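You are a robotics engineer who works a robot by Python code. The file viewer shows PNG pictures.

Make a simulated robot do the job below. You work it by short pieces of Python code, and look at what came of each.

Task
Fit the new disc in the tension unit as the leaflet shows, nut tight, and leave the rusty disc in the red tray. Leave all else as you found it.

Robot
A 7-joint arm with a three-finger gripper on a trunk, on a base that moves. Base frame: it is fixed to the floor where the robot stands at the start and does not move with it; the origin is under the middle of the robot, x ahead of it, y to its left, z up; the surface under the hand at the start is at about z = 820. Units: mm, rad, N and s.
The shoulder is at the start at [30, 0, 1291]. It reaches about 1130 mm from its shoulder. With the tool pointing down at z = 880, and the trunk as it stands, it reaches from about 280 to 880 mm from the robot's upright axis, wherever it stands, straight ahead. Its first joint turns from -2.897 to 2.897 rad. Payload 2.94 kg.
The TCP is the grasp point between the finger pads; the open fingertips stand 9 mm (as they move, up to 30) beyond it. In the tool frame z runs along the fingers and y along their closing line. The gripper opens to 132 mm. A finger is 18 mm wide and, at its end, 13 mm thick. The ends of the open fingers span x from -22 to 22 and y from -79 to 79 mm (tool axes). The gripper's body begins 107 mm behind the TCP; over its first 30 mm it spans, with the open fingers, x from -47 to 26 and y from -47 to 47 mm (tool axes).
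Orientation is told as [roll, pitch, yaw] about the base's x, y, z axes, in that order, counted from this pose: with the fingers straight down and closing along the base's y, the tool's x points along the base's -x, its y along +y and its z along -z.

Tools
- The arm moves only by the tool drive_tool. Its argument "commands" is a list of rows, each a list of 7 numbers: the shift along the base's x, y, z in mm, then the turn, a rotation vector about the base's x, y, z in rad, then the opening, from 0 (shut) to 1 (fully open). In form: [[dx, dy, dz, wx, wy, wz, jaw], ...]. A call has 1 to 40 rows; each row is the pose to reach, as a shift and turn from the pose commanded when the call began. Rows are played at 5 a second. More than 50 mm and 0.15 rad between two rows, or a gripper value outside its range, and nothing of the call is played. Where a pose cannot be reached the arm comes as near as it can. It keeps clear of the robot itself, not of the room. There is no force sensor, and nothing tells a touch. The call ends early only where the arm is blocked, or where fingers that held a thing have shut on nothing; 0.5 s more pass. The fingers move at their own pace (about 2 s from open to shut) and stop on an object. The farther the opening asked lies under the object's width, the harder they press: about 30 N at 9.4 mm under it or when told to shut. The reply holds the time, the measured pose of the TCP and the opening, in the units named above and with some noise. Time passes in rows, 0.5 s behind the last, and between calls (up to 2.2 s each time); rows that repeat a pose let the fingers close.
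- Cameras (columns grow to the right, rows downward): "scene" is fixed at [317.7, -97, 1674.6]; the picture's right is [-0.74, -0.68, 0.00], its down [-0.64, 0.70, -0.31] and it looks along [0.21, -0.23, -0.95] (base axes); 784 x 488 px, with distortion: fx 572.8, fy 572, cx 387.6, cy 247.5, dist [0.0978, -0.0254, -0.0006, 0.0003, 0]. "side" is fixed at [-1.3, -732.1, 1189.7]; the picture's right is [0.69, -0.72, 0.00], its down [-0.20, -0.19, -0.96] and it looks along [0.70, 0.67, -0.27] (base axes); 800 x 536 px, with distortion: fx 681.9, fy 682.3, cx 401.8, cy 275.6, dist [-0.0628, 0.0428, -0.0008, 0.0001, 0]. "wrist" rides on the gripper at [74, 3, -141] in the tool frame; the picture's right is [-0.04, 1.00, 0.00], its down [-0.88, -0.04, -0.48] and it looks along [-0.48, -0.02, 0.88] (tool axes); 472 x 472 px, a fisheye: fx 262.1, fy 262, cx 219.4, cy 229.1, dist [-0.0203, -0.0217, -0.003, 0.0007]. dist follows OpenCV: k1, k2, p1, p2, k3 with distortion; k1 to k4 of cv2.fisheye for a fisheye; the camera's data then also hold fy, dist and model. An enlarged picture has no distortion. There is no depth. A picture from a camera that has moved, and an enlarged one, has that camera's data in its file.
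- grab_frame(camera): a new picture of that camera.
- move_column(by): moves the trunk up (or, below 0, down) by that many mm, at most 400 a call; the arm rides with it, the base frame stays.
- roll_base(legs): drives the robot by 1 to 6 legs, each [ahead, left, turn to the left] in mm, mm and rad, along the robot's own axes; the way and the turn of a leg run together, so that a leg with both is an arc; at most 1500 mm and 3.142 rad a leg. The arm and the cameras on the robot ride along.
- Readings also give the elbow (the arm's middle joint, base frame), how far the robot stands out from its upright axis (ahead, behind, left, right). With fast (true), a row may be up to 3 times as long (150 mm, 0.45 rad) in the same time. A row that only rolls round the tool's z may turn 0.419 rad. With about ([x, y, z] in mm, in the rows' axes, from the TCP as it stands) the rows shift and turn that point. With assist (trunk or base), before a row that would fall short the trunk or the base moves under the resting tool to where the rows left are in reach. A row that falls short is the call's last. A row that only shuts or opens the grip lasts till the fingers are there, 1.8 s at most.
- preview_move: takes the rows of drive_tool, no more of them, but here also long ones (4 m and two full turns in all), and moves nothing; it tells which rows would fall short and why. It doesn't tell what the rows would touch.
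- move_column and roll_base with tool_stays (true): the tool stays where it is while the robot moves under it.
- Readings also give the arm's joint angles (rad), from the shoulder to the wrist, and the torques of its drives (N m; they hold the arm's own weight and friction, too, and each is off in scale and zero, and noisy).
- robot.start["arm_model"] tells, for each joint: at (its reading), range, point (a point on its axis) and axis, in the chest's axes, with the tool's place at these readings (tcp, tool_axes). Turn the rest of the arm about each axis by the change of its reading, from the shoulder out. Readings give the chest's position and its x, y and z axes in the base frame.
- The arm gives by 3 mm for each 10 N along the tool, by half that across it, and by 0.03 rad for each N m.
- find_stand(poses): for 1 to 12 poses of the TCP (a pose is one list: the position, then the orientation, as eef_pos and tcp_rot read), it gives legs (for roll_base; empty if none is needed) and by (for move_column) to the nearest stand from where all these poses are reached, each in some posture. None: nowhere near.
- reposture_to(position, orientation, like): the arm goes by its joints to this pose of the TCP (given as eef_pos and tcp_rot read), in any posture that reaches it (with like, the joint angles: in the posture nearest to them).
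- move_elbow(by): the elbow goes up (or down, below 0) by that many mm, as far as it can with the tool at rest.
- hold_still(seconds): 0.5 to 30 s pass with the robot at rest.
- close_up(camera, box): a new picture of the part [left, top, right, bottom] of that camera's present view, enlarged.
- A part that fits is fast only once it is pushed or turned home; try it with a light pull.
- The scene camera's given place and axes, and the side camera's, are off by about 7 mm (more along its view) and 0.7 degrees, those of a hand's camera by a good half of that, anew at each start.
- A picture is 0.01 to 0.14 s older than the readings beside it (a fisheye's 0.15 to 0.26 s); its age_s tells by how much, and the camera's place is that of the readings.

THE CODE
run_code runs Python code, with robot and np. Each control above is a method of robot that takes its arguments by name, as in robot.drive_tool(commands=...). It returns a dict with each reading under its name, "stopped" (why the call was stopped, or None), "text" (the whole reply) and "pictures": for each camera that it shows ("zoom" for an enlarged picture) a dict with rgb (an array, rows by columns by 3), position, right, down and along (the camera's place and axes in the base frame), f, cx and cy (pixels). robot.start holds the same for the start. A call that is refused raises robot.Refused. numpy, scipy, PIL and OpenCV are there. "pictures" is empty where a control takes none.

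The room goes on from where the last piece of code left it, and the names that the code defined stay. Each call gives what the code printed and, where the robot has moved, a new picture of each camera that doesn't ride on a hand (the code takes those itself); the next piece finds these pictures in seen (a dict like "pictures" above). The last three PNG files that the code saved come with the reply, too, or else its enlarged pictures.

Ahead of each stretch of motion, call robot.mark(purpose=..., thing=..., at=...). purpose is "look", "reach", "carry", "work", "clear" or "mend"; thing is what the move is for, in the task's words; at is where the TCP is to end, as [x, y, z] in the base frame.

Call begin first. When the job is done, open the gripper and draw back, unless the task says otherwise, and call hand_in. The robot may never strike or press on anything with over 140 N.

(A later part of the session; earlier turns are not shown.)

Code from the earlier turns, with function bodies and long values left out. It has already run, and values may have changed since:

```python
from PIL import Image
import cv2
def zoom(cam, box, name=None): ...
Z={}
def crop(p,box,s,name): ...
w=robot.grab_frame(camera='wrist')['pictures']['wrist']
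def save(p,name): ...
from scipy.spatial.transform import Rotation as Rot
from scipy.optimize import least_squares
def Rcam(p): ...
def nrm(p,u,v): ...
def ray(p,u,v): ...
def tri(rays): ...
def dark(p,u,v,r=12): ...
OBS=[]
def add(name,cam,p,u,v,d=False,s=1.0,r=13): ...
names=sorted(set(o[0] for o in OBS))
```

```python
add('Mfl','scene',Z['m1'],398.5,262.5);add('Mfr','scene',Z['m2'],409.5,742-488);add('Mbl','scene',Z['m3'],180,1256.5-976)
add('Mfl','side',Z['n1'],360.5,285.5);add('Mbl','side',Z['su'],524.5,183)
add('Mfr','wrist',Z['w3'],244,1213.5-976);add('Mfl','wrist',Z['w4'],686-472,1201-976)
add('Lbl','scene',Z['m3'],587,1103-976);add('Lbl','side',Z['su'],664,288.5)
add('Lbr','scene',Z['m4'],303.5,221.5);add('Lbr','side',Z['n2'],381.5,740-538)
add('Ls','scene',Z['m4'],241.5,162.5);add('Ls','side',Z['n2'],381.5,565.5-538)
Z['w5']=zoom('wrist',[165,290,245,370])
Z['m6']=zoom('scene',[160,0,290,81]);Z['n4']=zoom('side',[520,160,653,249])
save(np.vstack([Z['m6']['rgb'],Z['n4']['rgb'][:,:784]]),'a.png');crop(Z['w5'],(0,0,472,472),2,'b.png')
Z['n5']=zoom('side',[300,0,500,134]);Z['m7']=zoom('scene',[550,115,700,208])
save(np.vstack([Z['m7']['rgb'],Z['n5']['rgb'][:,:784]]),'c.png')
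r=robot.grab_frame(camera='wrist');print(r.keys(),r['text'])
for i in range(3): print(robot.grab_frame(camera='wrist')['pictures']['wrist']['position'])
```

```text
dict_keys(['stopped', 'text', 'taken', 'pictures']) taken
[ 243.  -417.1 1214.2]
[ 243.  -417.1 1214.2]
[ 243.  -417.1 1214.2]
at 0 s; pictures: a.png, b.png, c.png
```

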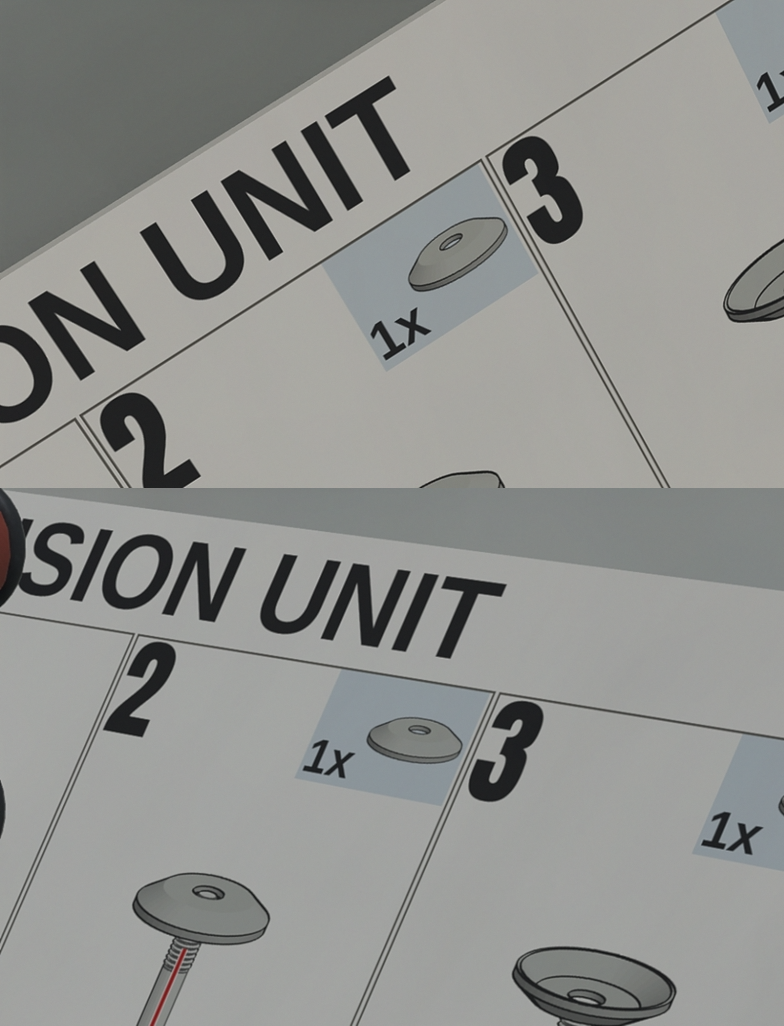

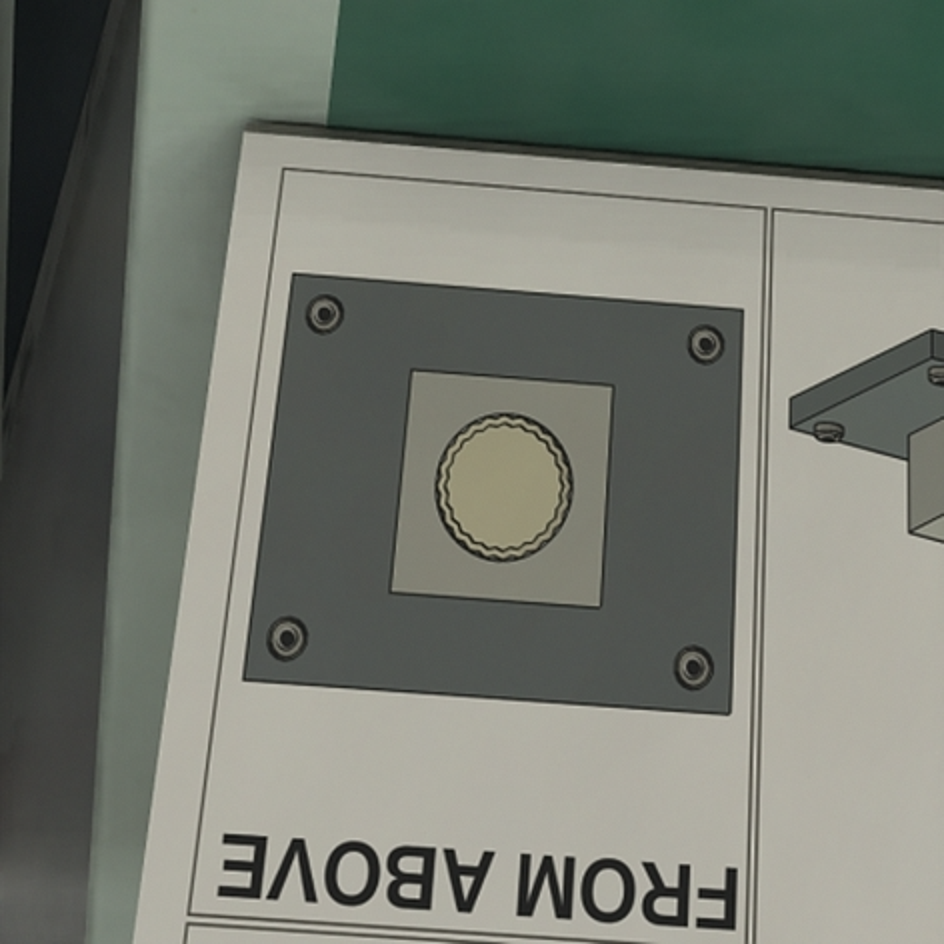

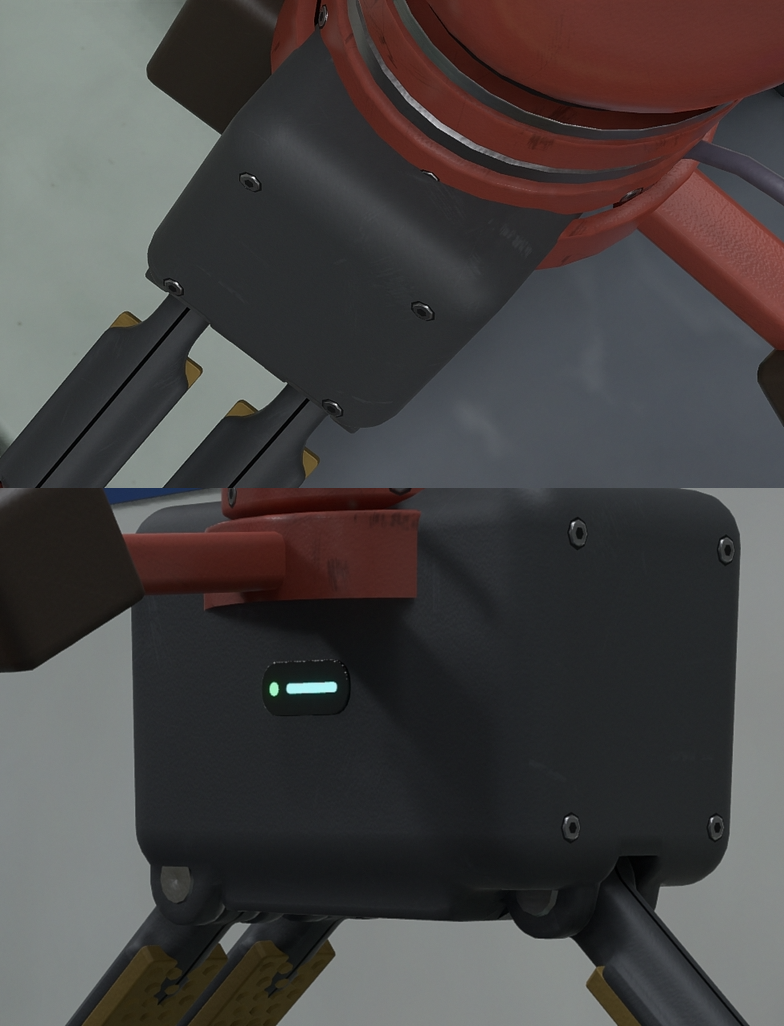

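```python
add('Lbr','wrist',Z['w5'],283.5/2-.25,168.5/2-.25);add('Ls','wrist',Z['w5'],324/2-.25,313.5/2-.25)
add('Ls2','wrist',Z['w5'],705.5/2-.25,343.5/2-.25);add('Ls2','scene',Z['m4'],19.5,320)
add('L3','scene',Z['m6'],486,156.5);add('L3','side',Z['n4'],500,692.5-488)
add('L2','scene',Z['m6'],81.5,415.5);add('L2','side',Z['n4'],138.5,634.5-488)
R0=np.diag([-1.,1,-1])
def Rtool(rpy): return Rot.from_euler('xyz',rpy).as_matrix()@R0
POSES=[(np.array(robot.start['eef_pos']),Rtool(robot.start['tcp_rot']))]
for k in Z: Z[k]['pose']=0
# tool-fixed points: T_{x sign}{y sign}{hi/lo}
for n,u,v in [('T_-+h',249.5,182),('T_++h',422.5,311),('T_-+l',173.5,287),('T_++l',332,408)]: add(n,'scene',Z['m7'],u,v,s=1.2)
for n,u,v in [('T_+-h',577.5,532.5),('T_--h',727,549),('T_+-l',571.5,827),('T_--l',716,827.5)]: add(n,'side',Z['n5'],u,v-488,s=1.2)
add('G_led','side',Z['n5'],274,688.5-488)
GROUPS=[['Mfl','Mfr','Mbl'],['Ufl','Ufr','Ubr','Ubl'],['Bfl','Bfr','Bbl','Bbr'],['P1','P2','P3','P4']]
CAMS=['scene','side','wrist']
SOL={'cam':{c:np.zeros(6) for c in CAMS},'pts':{},'dp':{}}
def campose(cam,p,cd=None,dp=None):
    cd=SOL['cam'][cam] if cd is None else cd
    R=Rcam(p);o=np.array(p['position'],float)+R@cd[:3];R=R@Rot.from_rotvec(cd[3:]/1000).as_matrix()
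    if cam=='wrist':
        if dp is None: dp=SOL['dp'].get(p['pose'],np.zeros(6))
        t=POSES[p['pose']][0];dR=Rot.from_rotvec(dp[3:]/1000).as_matrix()
        o=t+dp[:3]+dR@(o-t);R=dR@R
    return o,R
def proj(cam,p,X,cd=None,dp=None):
    o,R=campose(cam,p,cd,dp);c=(np.asarray(X)-o)@R
    return np.stack([p['cx']+p['f']*c[...,0]/c[...,2],p['cy']+p['f']*c[...,1]/c[...,2]],-1)
def cray(cam,p,u,v):
    o,R=campose(cam,p);d=R@nrm(p,u,v);return o,d/np.linalg.norm(d)
def atz(cam,p,u,v,z):
    o,d=cray(cam,p,u,v);return o+d*(z-o[2])/d[2]
SP,SR=0.3,1.5
def BA(verbose=True):
    names=sorted(set(o[0] for o in OBS if not o[0].startswith('T_')))
    ps=sorted(set(o[2]['pose'] for o in OBS if o[1]=='wrist' or o[0][:2] in('T_','G_')))
    x0=[SOL['cam'][c] for c in CAMS]+[SOL.get('T',np.array([19,47,-160,-115.]))]+[SOL['dp'].get(i,np.zeros(6)) for i in ps]
    for n in names:
        if n in SOL['pts']: x0.append(SOL['pts'][n]);continue
        if n.startswith('G_'): x0.append(np.array([26,0,-140.]));continue
        oo=[o for o in OBS if o[0]==n]
        x0.append(tri([cray(*o[1:5]) for o in oo])[0] if len(oo)>1 else atz(*oo[0][1:5],835))
    x0=np.concatenate(x0)
    def un(x):
        cd={c:x[6*i:6*i+6] for i,c in enumerate(CAMS)};T=x[18:22]
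        dp={k:x[22+6*i:28+6*i] for i,k in enumerate(ps)};b=22+6*len(ps)
        return cd,T,dp,{n:x[b+3*i:b+3*i+3] for i,n in enumerate(names)}
    def res(x):
        cd,T,dp,P=un(x);r=[];cache={}
        for n,c,p,u,v,s in OBS:
            if n[:2] in('T_','G_'):
                l=P[n] if n[0]=='G' else np.array([T[0]*(1 if n[2]=='+' else -1),T[1]*(1 if n[3]=='+' else -1),T[2] if n[4]=='h' else T[3]])
                t,R=POSES[p['pose']];d=dp[p['pose']];X=t+d[:3]+R@l+np.cross(d[3:]/1000,R@l)
            else: X=P[n]
            key=(c,p['pose'] if c=='wrist' else 0)
            if key not in cache: cache[key]=campose(c,p,cd[c],dp.get(p['pose']))
            o,R=cache[key];q=(X-o)@R
            r+=[(p['cx']+p['f']*q[0]/q[2]-u)/s,(p['cy']+p['f']*q[1]/q[2]-v)/s]
        for c in CAMS:
            k=0.55 if c=='wrist' else 1
            r+=list(cd[c]/(k*np.array([4,4,7,7,7,7])))
        for k in ps: r+=list(dp[k]/np.array([SP]*3+[SR]*3))
        for g in GROUPS:
            z=np.array([P[n][2] for n in g]);r+=list((z-z.mean())/(0.15 if g[0]=='P1' else 0.05))
        r.append((P['Mfl'][2]-820.5)/4)
        return np.array(r)
    s=least_squares(res,x0,loss='soft_l1',f_scale=2.5)
    cd,T,dp,P=un(s.x);SOL.update(cam=cd,T=T,dp=dp,pts=P)
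    C=np.sqrt(np.diag(np.linalg.pinv(s.jac.T@s.jac)));_,_,_,S=un(C)
    if verbose:
        print('cost',s.cost,len(s.fun),len(x0));print(cd,T);print(dp)
        for n in names: print(n,P[n].round(2),S[n].round(2))
    for i,o in enumerate(OBS):
        e=s.fun[2*i:2*i+2]
        if np.abs(e).max()>2: print('  res',o[0],o[1],o[2]['pose'],e*o[5])
BA()
```

```text
cost 11.096183305481171 158 97
{'scene': array([  1.654,   5.377,  -3.96 , -12.222,  -4.305,   6.294]), 'side': array([-3.166, -5.199, -3.738, -6.054, -6.23 , -6.977]), 'wrist': array([ 2.917, -1.643,  4.857,  1.645,  0.494,  0.423])} [  16.944   45.807 -159.809 -119.951]
{0: array([ 0.037, -0.027, -0.037,  0.017,  0.355, -0.156])}
Bbl [ 530.54 -232.58  833.04] [2.02 1.63 3.03]
Bbr [ 493.93 -432.12  833.04] [1.8  0.77 3.03]
Bfl [ 487.52 -224.69  833.05] [1.75 1.65 3.03]
Bfr [ 450.91 -424.27  833.04] [1.54 0.69 3.03]
G_led [-120.38  163.88 -148.3 ] [0.56 0.51 2.48]
L2 [ 792.73 -225.59 1059.66] [3.68 2.04 2.41]
L3 [ 777.13 -324.45 1059.59] [3.52 1.58 2.4 ]
Lbl [ 679.7  -106.01  833.54] [3.12 2.63 3.07]
Lbr [ 616.69 -500.56  833.56] [2.65 1.17 3.05]
Ls [ 632.06 -491.15  857.47] [2.72 1.16 2.94]
Ls2 [ 644.28 -416.47  857.08] [2.78 1.13 3.06]
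Mbl [730.93  -8.53 822.67] [3.58 3.35 3.11]
Mfl [467.09  39.87 822.66] [1.94 3.46 3.11]
Mfr [ 377.51 -449.21  822.67] [1.26 0.69 3.11]
P1 [ 504.18 -255.1   847.09] [1.84 1.49 2.96]
P2 [ 495.23 -303.9   847.08] [1.76 1.18 2.96]
P3 [ 486.2  -352.84  847.09] [1.71 0.93 2.96]
P4 [ 477.11 -401.76  847.11] [1.67 0.76 2.96]
Ubl [631.2  -68.93 833.1 ] [2.79 2.82 3.04]
Ubr [ 616.09 -151.1   833.1 ] [2.63 2.25 3.04]
Ufl [568.65 -57.48 833.11] [2.37 2.84 3.04]
Ufr [ 553.56 -139.66  833.09] [2.21 2.26 3.04]
nut0 [ 592.41 -104.34  919.15] [2.4  2.52 2.69]
at 0 s; pictures: none, as the robot has not moved
```

```python
OBS[:]=[o for o in OBS if o[0]!='G_led']; SOL['pts'].pop('G_led')
def onaxis(cam,p,u,v,xy):
    # nearest approach of the pixel ray to a vertical axis: signed radius, z
    o,d=cray(cam,p,u,v);t=((np.array(xy[:2])-o[:2])@d[:2])/(d[:2]@d[:2]);X=o+t*d
    n=np.array([d[1],-d[0]]);n/=np.linalg.norm(n)
    return (X[:2]-np.array(xy[:2]))@n,X[2]
def front(cam,p,u,v,xy,r):
    o,d=cray(cam,p,u,v);t=((np.array(xy[:2])-o[:2])@d[:2])/(d[:2]@d[:2])-r/np.linalg.norm(d[:2]);return (o+t*d)[2]
A=SOL['pts']['nut0'];p=Z['su']
c=lambda u,v:(300+(u+.5)/4-.5,(v+.5)/4-.5)
for n,l,r,v,fr in [('nut',130,643,230,[215,380]),('hub',227,551,430,[508]),('spring',263,516,630,[803]),('spacer',230,552,800,[815]),('rust',134,648,865,[935,962]),('low',134,648,990,[])]:
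    a=onaxis('side',p,*c(l,v),A);b=onaxis('side',p,*c(r,v),A);R=(b[0]-a[0])/2
    print(n,'dia',2*R,'off',(a[0]+b[0])/2,'z',a[1],[front('side',p,*c((l+r)/2,f),A,R) for f in fr])
print('pin',onaxis('side',Z['sp2'],428,1305-1076,SOL['pts']['P4']),onaxis('side',Z['sp2'],456,1305-1076,SOL['pts']['P4']))
print('peg',onaxis('side',Z['sp2'],398,1320-1076,SOL['pts']['P4']),onaxis('side',Z['sp2'],484,1320-1076,SOL['pts']['P4']))
print('newdisc',onaxis('side',Z['sp1'],177,648-538,SOL['pts']['P1']),onaxis('side',Z['sp1'],330,648-538,SOL['pts']['P1']))
crop(Z['su'],(300,160,500,340),5,'a.png')
crop(Z['sp1'],(160,50,470,320),3,'b.png')
p=zoom('side',[540,310,650,390]);q=zoom('scene',[140,100,220,175])
save(np.vstack([p['rgb'][:,:784],q['rgb']]),'c.png')
```

```text
nut dia 28.494512879127832 off -0.011484608426386878 z 912.4832810386224 [np.float64(917.8233633221396), np.float64(908.3134416113076)]
hub dia 18.06256421524158 off 0.05701581264298117 z 900.6687091479159 [np.float64(899.0908856947858)]
spring dia 14.155354519272887 off 0.01815874017488639 z 888.8271400766555 [np.float64(881.0473253236374)]
spacer dia 18.070782428319752 off 0.047825595111139485 z 878.7488027617669 [np.float64(881.0549793059162)]
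rust dia 28.877257109191675 off 0.03208072065030354 z 874.9720059861905 [np.float64(875.9791712306735), np.float64(874.3865367266609)]
low dia 28.942426775500575 off -0.009097900828020755 z 867.4874806386202 []
pin (np.float64(-2.0329282914265785), np.float64(842.0537256455096)) (np.float64(2.4272318035140197), np.float64(842.5457475213531))
peg (np.float64(-6.705285461439795), np.float64(838.8300229260124)) (np.float64(7.009304766349396), np.float64(840.3527778958346))
newdisc (np.float64(-14.330531180926007), np.float64(844.2135241327677)) (np.float64(14.511802846762555), np.float64(844.6406189906738))
at 0 s; pictures: a.png, b.png, c.png
```

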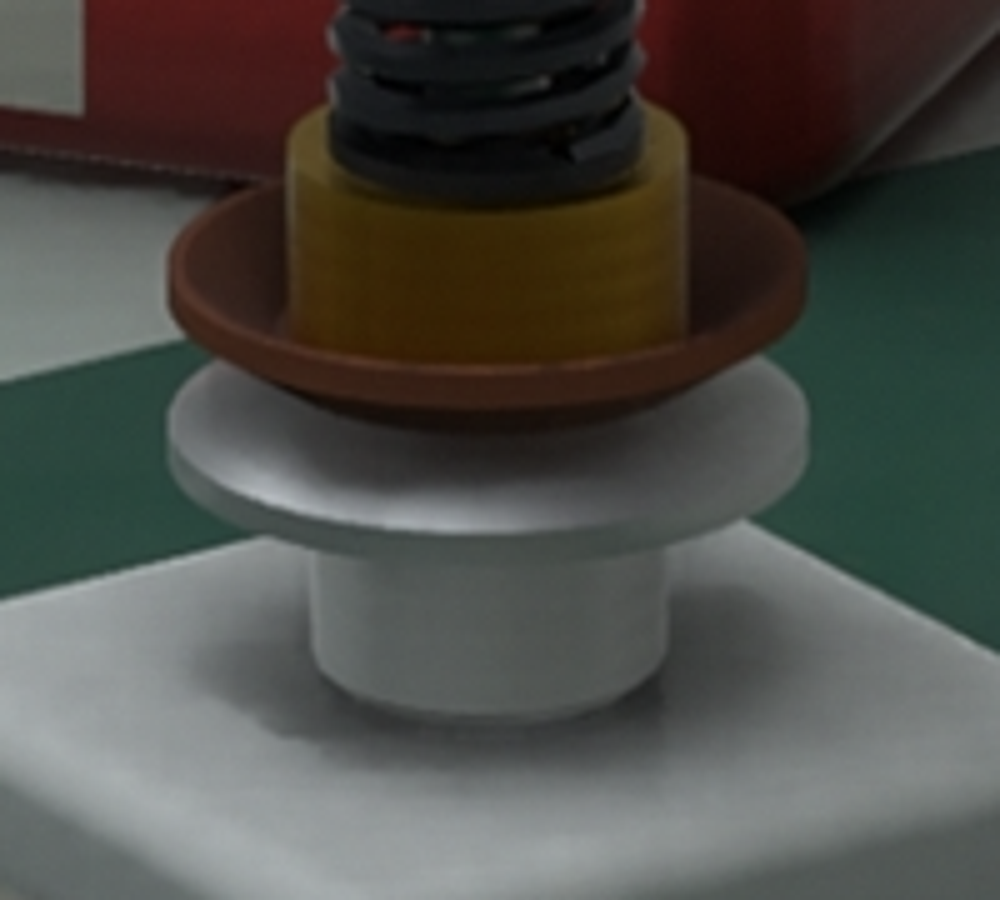

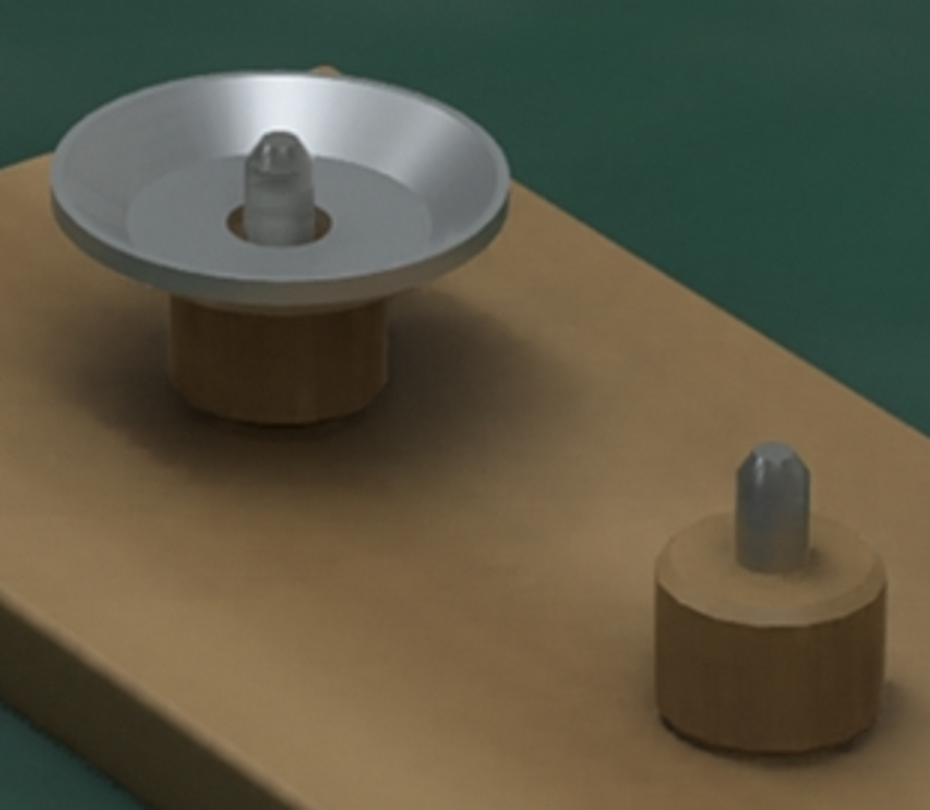

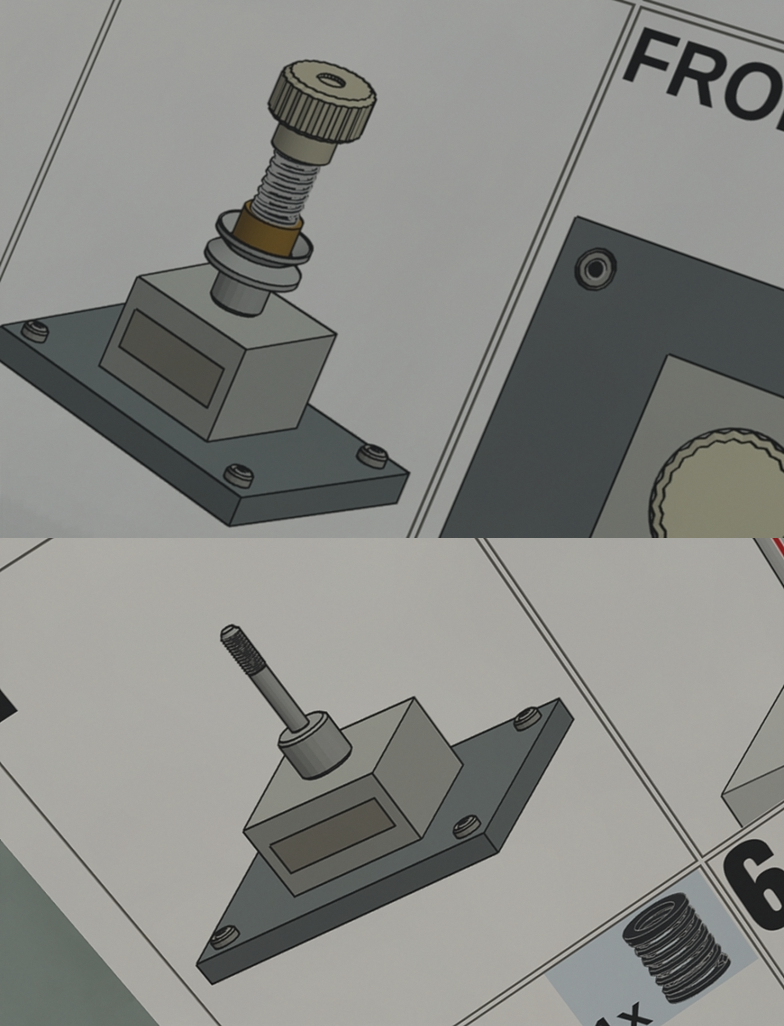

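```python
CMD={'p':np.array(robot.start['eef_pos'],float),'yaw':0.0,'w':132.0}
LOG=[]
def rows_from(states):
    return [[*(np.array(s[:3])-CMD['p']).tolist(),0.0,0.0,float(s[3]-CMD['yaw']),float(np.clip(s[4]/132,0,1))] for s in states]
def cur(): return np.array([*CMD['p'],CMD['yaw'],CMD['w']])
def plan(wps,v=35,wv=0.14,jv=14,blend=2.0):
    # waypoints [x,y,z,yaw,width,(speed mm/row)] -> rows along a path with rounded corners and soft start and end
    P=[cur()];T=[0]
    for w in wps:
        s=np.array(w[:5],float);vv=w[5] if len(w)>5 else v;d=s-P[-1]
        T.append(T[-1]+max(np.linalg.norm(d[:3])/vv,abs(d[3])/wv,abs(d[4])/jv,1e-3));P.append(s)
    P=np.array(P);T=np.array(T);tot=T[-1]+blend;n=int(np.ceil(tot));out=[]
    for i in range(1,n+1):
        ts=i*tot/n-np.linspace(0,blend,21)
        out.append(np.array([np.interp(ts,T,P[:,k]).mean() for k in range(5)]))
    return out
def play(states,**kw):
    r=robot.drive_tool(commands=rows_from(states),**kw);s=states[-1]
    CMD.update(p=np.array(s[:3],float),yaw=float(s[3]),w=float(s[4]))
    POSES.append((np.array(r['eef_pos']),Rtool(r['tcp_rot'])));LOG.append((cur(),{k:v for k,v in r.items() if k!='pictures'}))
    print('#',len(POSES)-1,'t',r['time'],'cmd',cur(),'err',np.array(r['eef_pos'])-CMD['p'],'rot',r['tcp_rot'],'w',r['gripper_width'],'stopped',r['stopped'])
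    print('   q',r['joint angles'],'tq',r['joint torques'])
    if r['stopped']: print(r['text']); raise RuntimeError('stopped')
    return r
def go(*wps,**kw):
    st=plan(wps,**kw)
    assert len(st)<=40,len(st)
    return play(st)
def zoom(cam,box,name=None):
    p=robot.close_up(camera=cam,box=[int(round(b)) for b in box])['pictures']['zoom'];p['pose']=len(POSES)-1;p['cam']=cam
    if name: save(p,name)
    return p
FULL={c:robot.start['pictures'][c] for c in ['scene','side']}
def fullpix(cam,X):
    if cam=='wrist':
        p=robot.grab_frame(camera='wrist')['pictures']['wrist'];p['pose']=len(POSES)-1;FULL['wrist']=p
    p=FULL[cam];o,R=campose(cam,p);c=((np.array(X,float)-o)@R).reshape(1,1,3)
    K=np.array([[p['f'],0,p['cx']],[0,p['fy'],p['cy']],[0,0,1.]])
    f=cv2.fisheye.projectPoints if cam=='wrist' else cv2.projectPoints
    return f(c,np.zeros(3),np.zeros(3),K,np.array(p['dist'],float))[0].ravel()
def look(cam,X,k=6,name=None):
    u,v=fullpix(cam,X);H,W=FULL[cam]['rgb'].shape[:2];w,h=W/k/2,H/k/2
    u=np.clip(u,w,W-w);v=np.clip(v,h,H-h)
    return zoom(cam,[u-w,v-h,u+w,v+h],name)
r=robot.preview_move(commands=rows_from([[470,-250,1040,-1.6,90],[592,-104,985,-3.0,50],[592,-104,935,-3.0,50],[592,-104,935,-1.5,50],[592,-104,935,0,50],[592,-104,935,1.5,50],[592,-104,935,2.7,50],[592,-104,935,0.8,50],[477,-402,870,0.8,50],[730,70,860,0.8,50]]))
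print(r['text'])
print(atz('scene',{**robot.start['pictures']['scene']},113,318,825))
a=zoom('side',[285,205,385,272]);b=zoom('side',[440,245,540,312]);save(np.vstack([a['rgb'],b['rgb']]),'a.png')
```

```text
every row is in reach
[725.268  74.046 825.   ]
at 0 s; pictures: scene, side, a.png
```

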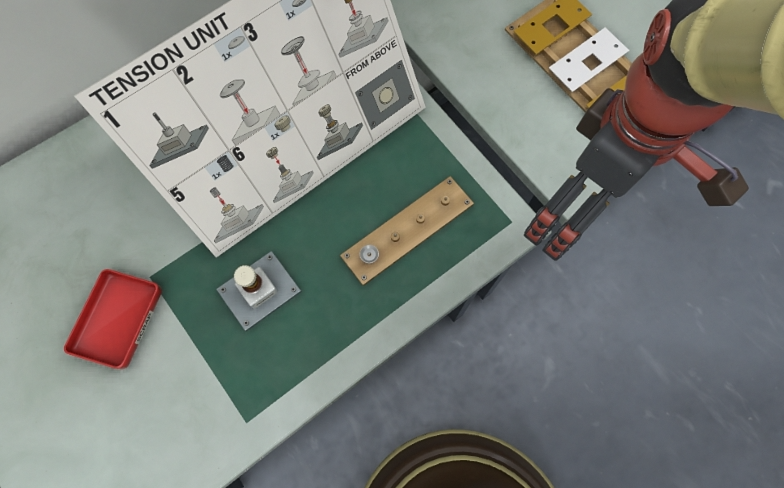

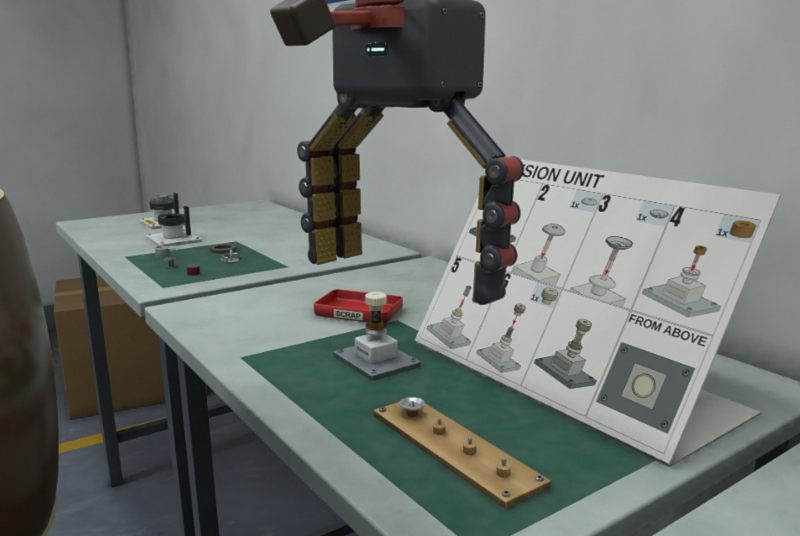

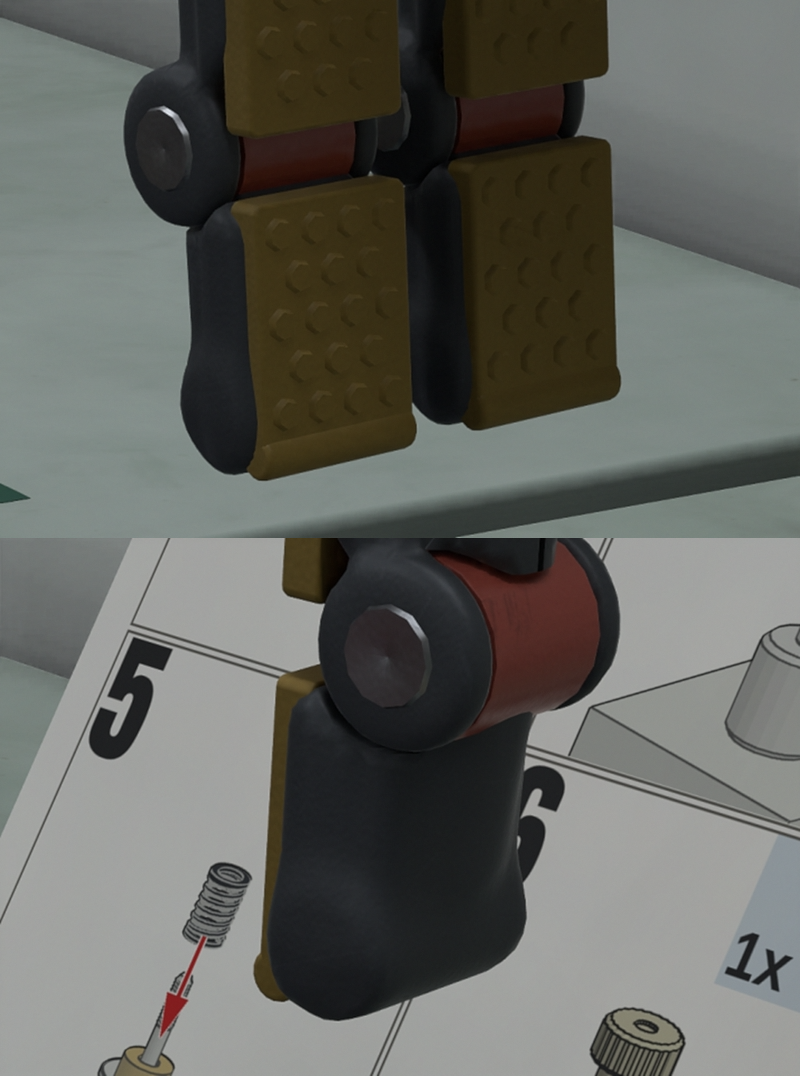

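```python
Z['f0a'],Z['f0b']=a,b
robot.mark(purpose='reach',thing='nut',at=[592,-104,936])
r=go([490,-225,1030,-1.6,80])
print(r['text'])
w=robot.grab_frame(camera='wrist')['pictures']['wrist'];crop(w,(0,0,472,472),2,'a.png')
```

```text
# 1 t 3.4 cmd [ 490.  -225.  1030.    -1.6   80. ] err [-1.  -0.6 -0.8] rot [0.002, 0.0, -1.602] w 80.3 stopped None
   q [0.459, 0.222, 0.634, 1.709, 0.003, 0.571, 1.14] tq [-2.37, -23.38, -23.16, -9.44, 0.41, 0.15, -0.34]
time: 3.4
eef_pos: [489.0, -225.6, 1029.2]
tcp_rot: [0.002, 0.0, -1.602]
gripper_width: 80.3
joint angles: [0.459, 0.222, 0.634, 1.709, 0.003, 0.571, 1.14]
joint torques: [-2.37, -23.38, -23.16, -9.44, 0.41, 0.15, -0.34]
elbow: [250.3, -108.3, 1624.3]
joints allow a turn about the tool's z of: [1.745, -4.014]
trunk travel left (down, up): [-355.0, 185.0]
robot x, y, heading: [2.3, -4.5, -0.002]
stands out: [553.0, 270.0, 274.0, 285.0]
chest position: [5.9, -1.3, 1288.9]
chest axes: [[1.0, 0.0, -0.0038], [0.0, 1.0, 0.0008], [0.0038, -0.0008, 1.0]]
at 3 s; pictures: scene, side, a.png
```

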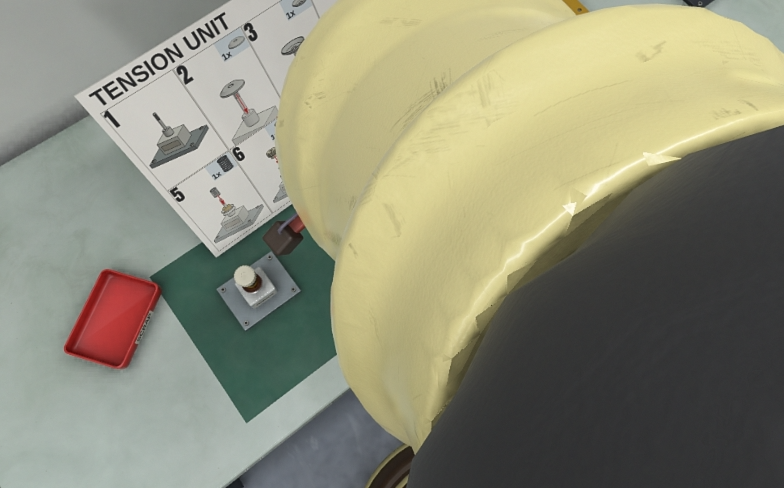

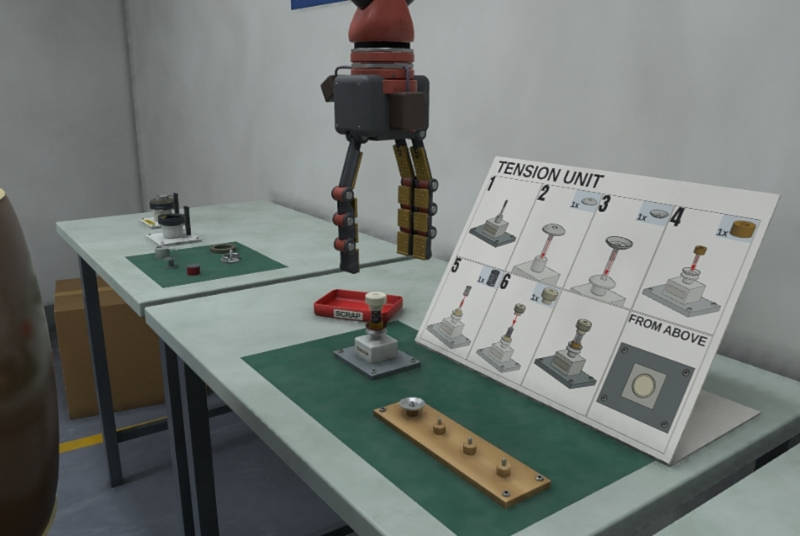

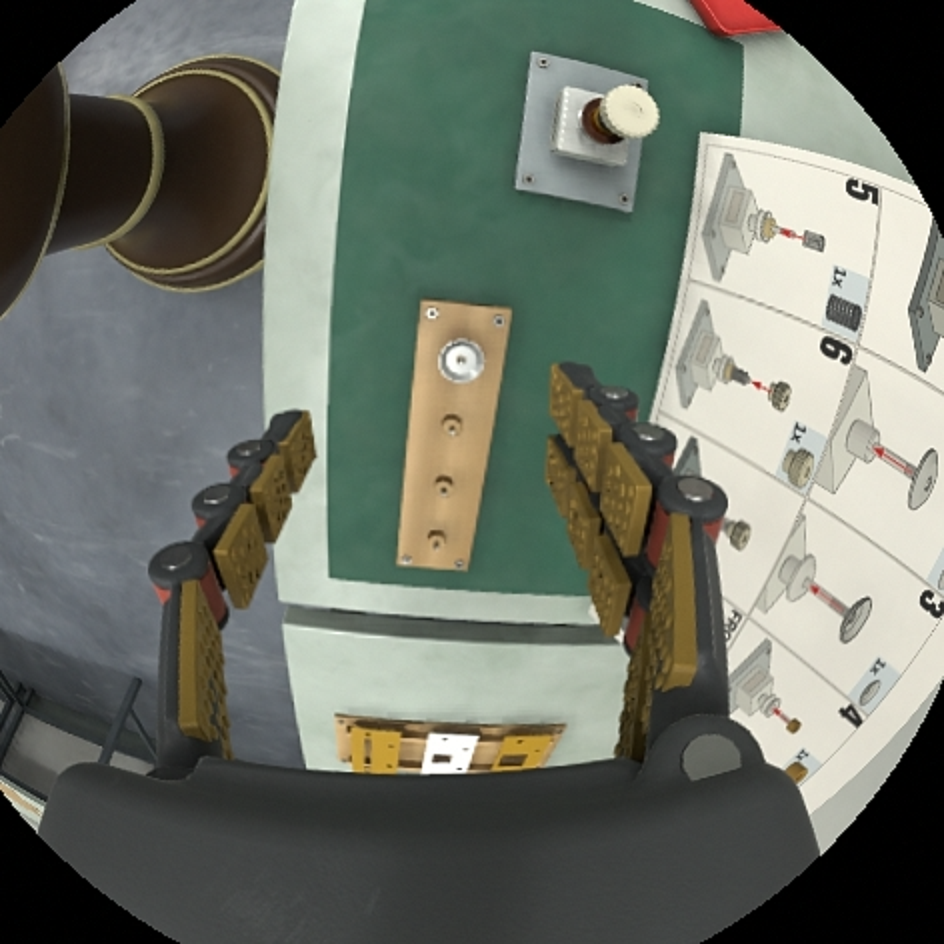

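```python
from PIL import ImageDraw
def Xof(n,k=None):
    k=len(POSES)-1 if k is None else k
    if n[:2] in('T_','G_'):
        T=SOL['T'];l=SOL['pts'][n] if n[0]=='G' else np.array([T[0]*(1 if n[2]=='+' else -1),T[1]*(1 if n[3]=='+' else -1),T[2] if n[4]=='h' else T[3]])
        return POSES[k][0]+POSES[k][1]@l
    return SOL['pts'][n]
def survey(items,name='a.png',h=50,s=3,cols=4):
    global SV; SV=[];tiles=[]
    for cam,n in items:
        X=Xof(n);p=look(cam,X);u,v=proj(cam,p,X);u0,v0=int(round(u))-h,int(round(v))-h
        im=Image.fromarray(p['rgb']).crop((u0,v0,u0+2*h,v0+2*h)).resize((2*h*s,2*h*s),Image.BICUBIC);d=ImageDraw.Draw(im)
        x,y=(u-u0+.5)*s-.5,(v-v0+.5)*s-.5;d.line([x-4,y,x+4,y],fill='red');d.line([x,y-4,x,y+4],fill='red');d.text((3,3),f'{len(SV)} {cam} {n}',fill='yellow')
        i=len(SV);SV.append((n,cam,p,u0,v0,(i%cols)*2*h*s,(i//cols)*2*h*s,s,u,v));tiles.append(im)
    M=Image.new('RGB',(min(cols,len(tiles))*2*h*s,((len(tiles)-1)//cols+1)*2*h*s))
    for t,e in zip(tiles,SV): M.paste(t,(e[5],e[6]))
    M.save(name)
def take(i,x=None,y=None,d=False,s=1.0,r=16):
    n,cam,p,u0,v0,ox,oy,k,u,v=SV[i]
    if x is not None: u,v=u0+(x-ox+.5)/k-.5,v0+(y-oy+.5)/k-.5
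    add(n,cam,p,round(u,1),round(v,1),d,s,r)
survey([('wrist',n) for n in ['Ufl','Ufr','Ubr','nut0','Bfl','Bbl','Bfr','Bbr','P1','P2','P3','P4','Mfr','Mbl','Lbl']]+[('side',n) for n in ['T_+-h','T_--h','T_+-l','T_--l']])
Z['f1']=zoom('side',[320,190,453,279],'b.png')
Z['wd']=look('wrist',Xof('P1'));Z['wu1']=look('wrist',Xof('nut0')-[0,0,20]);save(np.hstack([Z['wd']['rgb'],Z['wu1']['rgb']]),'c.png')
```

```text
at 3 s; pictures: a.png, b.png, c.png
```

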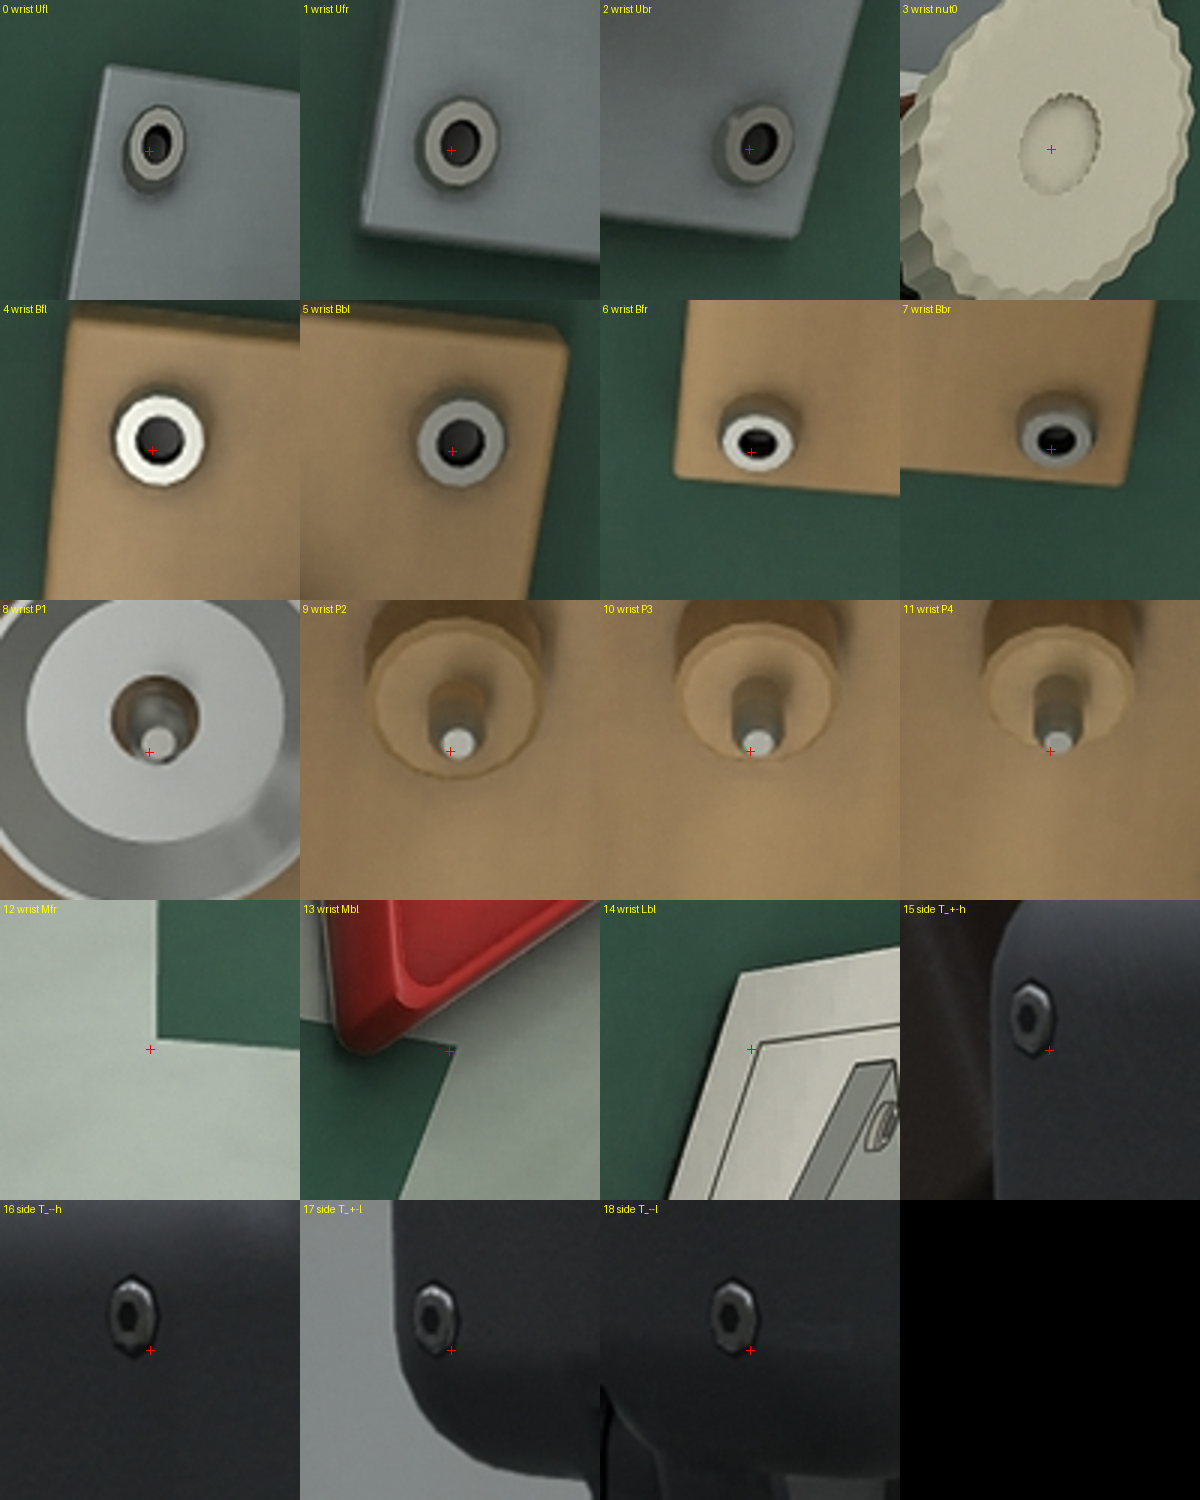

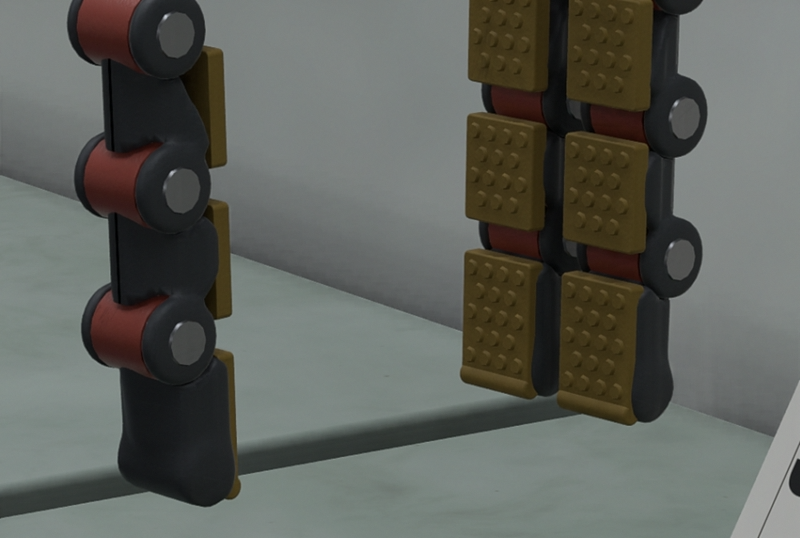

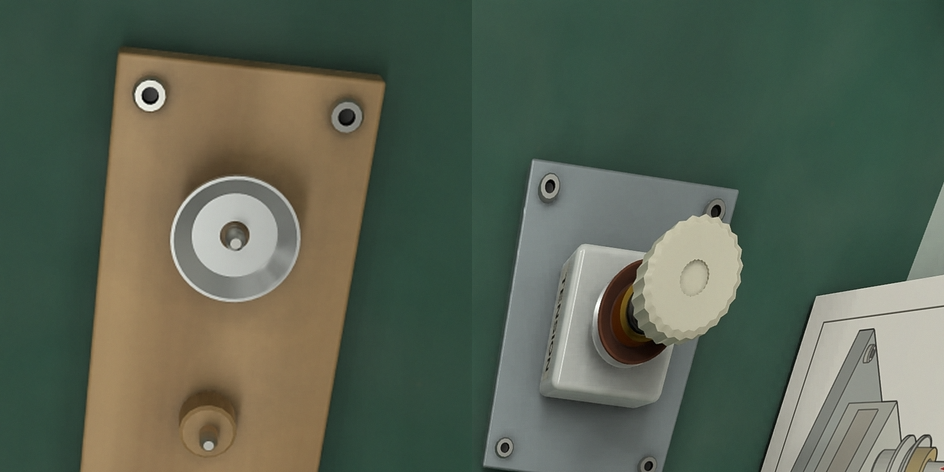

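```python
for i,xy in {0:(157,143),1:(461,142),2:(760,143),4:(160,440),5:(461,442),6:(758,443),7:(1056,440)}.items(): take(i,*xy,d=True)
for i,xy in {3:(1060.5,143.5),8:(158,743),9:(458,743),10:(758.5,743),11:(1058,742),12:(157,1039),13:(459,1045),14:(760,1043),15:(1028,1018),16:(128.5,1316),17:(430.5,1319),18:(729.5,1317)}.items(): take(i,*xy)
BA()
A=SOL['pts']['nut0'].copy()
r=go([A[0],A[1],A[2]+62,-3.0,46],[A[0],A[1],A[2]+44,-3.0,44,12])
print(r['text'])
w=robot.grab_frame(camera='wrist')['pictures']['wrist'];crop(w,(0,0,472,472),2,'b.png')
survey([('wrist',n) for n in ['Ufl','Ufr','Ubr','Ubl','nut0','Bfl','Bbl','Mbl','Lbl','Mfl']]+[('side',n) for n in ['T_++h','T_-+h','T_++l','T_-+l']])
Z['f2']=look('side',A+[0,0,15],name='c.png')
```

```text
Ufl wrist (211.0, 251.3) -> 211.0 251.5 89
Ufr wrist (215.3, 271.0) -> 215.1 271.1 157
Ubr wrist (203.0, 276.3) -> 202.7 276.5 131
Bfl wrist (241.0, 246.3) -> 240.7 246.5 204
Bbl wrist (226.3, 248.0) -> 226.2 248.4 199
Bfr wrist (244.3, 219.3) -> 244.1 219.5 77
Bbr wrist (234.7, 220.3) -> 234.6 220.7 86
cost 20.135903720823283 200 100
{'scene': array([  2.712,   5.826,  -3.744, -11.12 ,  -5.803,   6.396]), 'side': array([-2.936, -7.031, -3.621, -7.991, -5.808, -6.339]), 'wrist': array([ 2.541, -2.02 ,  5.52 , -1.114,  1.261,  0.242])} [  16.902   46.364 -161.347 -121.568]
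{0: array([-0.005, -0.098, -0.682,  0.309, -0.192, -0.374]), 1: array([ 0.044,  0.073,  0.588, -0.262,  0.142,  0.076])}
Bbl [ 531.03 -232.77  833.32] [0.55 0.57 2.44]
Bbr [ 494.46 -432.25  833.32] [0.46 0.39 2.44]
Bfl [ 487.96 -224.86  833.32] [0.49 0.57 2.44]
Bfr [ 451.48 -424.36  833.33] [0.43 0.36 2.44]
L2 [ 793.4  -225.91 1059.5 ] [1.25 0.87 2.39]
L3 [ 777.68 -324.81 1059.57] [1.18 0.75 2.38]
Lbl [ 680.47 -106.14  833.26] [1.01 0.95 2.49]
Lbr [ 617.43 -500.77  833.6 ] [0.75 0.61 2.48]
Ls [ 632.75 -491.37  857.55] [0.77 0.61 2.46]
Ls2 [ 644.79 -416.58  857.45] [0.83 0.61 2.56]
Mbl [731.72  -8.63 822.55] [1.22 1.18 2.46]
Mfl [467.65  39.64 822.56] [0.84 1.3  2.46]
Mfr [ 378.23 -449.36  822.56] [0.52 0.46 2.46]
P1 [ 504.66 -255.27  847.33] [0.5  0.52 2.43]
P2 [ 495.72 -304.11  847.33] [0.45 0.43 2.43]
P3 [ 486.73 -353.    847.34] [0.44 0.37 2.43]
P4 [ 477.68 -401.87  847.37] [0.44 0.36 2.43]
Ubl [631.8  -69.12 833.08] [0.91 1.   2.46]
Ubr [ 616.68 -151.35  833.08] [0.79 0.79 2.46]
Ufl [569.18 -57.71 833.08] [0.8  1.01 2.46]
Ufr [ 554.11 -139.88  833.08] [0.67 0.79 2.45]
nut0 [ 592.91 -104.57  919.17] [0.8  0.91 2.41]
# 2 t 7.4 cmd [ 592.906 -104.565  963.172   -3.      44.   ] err [0.094 0.365 0.628] rot [0.0, -0.002, -2.999] w 44.1 stopped None
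   q [0.183, 0.443, 0.627, 1.513, -0.002, 0.557, 2.813] tq [-1.88, -27.64, -23.84, -9.36, 0.38, 0.34, -0.33]
time: 7.4
eef_pos: [593.0, -104.2, 963.8]
tcp_rot: [0.0, -0.002, -2.999]
gripper_width: 44.1
joint angles: [0.183, 0.443, 0.627, 1.513, -0.002, 0.557, 2.813]
joint torques: [-1.88, -27.64, -23.84, -9.36, 0.38, 0.34, -0.33]
elbow: [336.1, -56.1, 1562.0]
joints allow a turn about the tool's z of: [0.175, -5.76]
trunk travel left (down, up): [-355.0, 185.0]
robot x, y, heading: [2.3, -4.5, -0.002]
stands out: [687.0, 270.0, 275.0, 270.0]
chest position: [6.3, 1.7, 1289.2]
chest axes: [[1.0, 0.0, -0.0051], [0.0, 1.0, -0.0001], [0.0051, 0.0001, 1.0]]
at 7 s; pictures: scene, side, b.png, a.png, c.png
```

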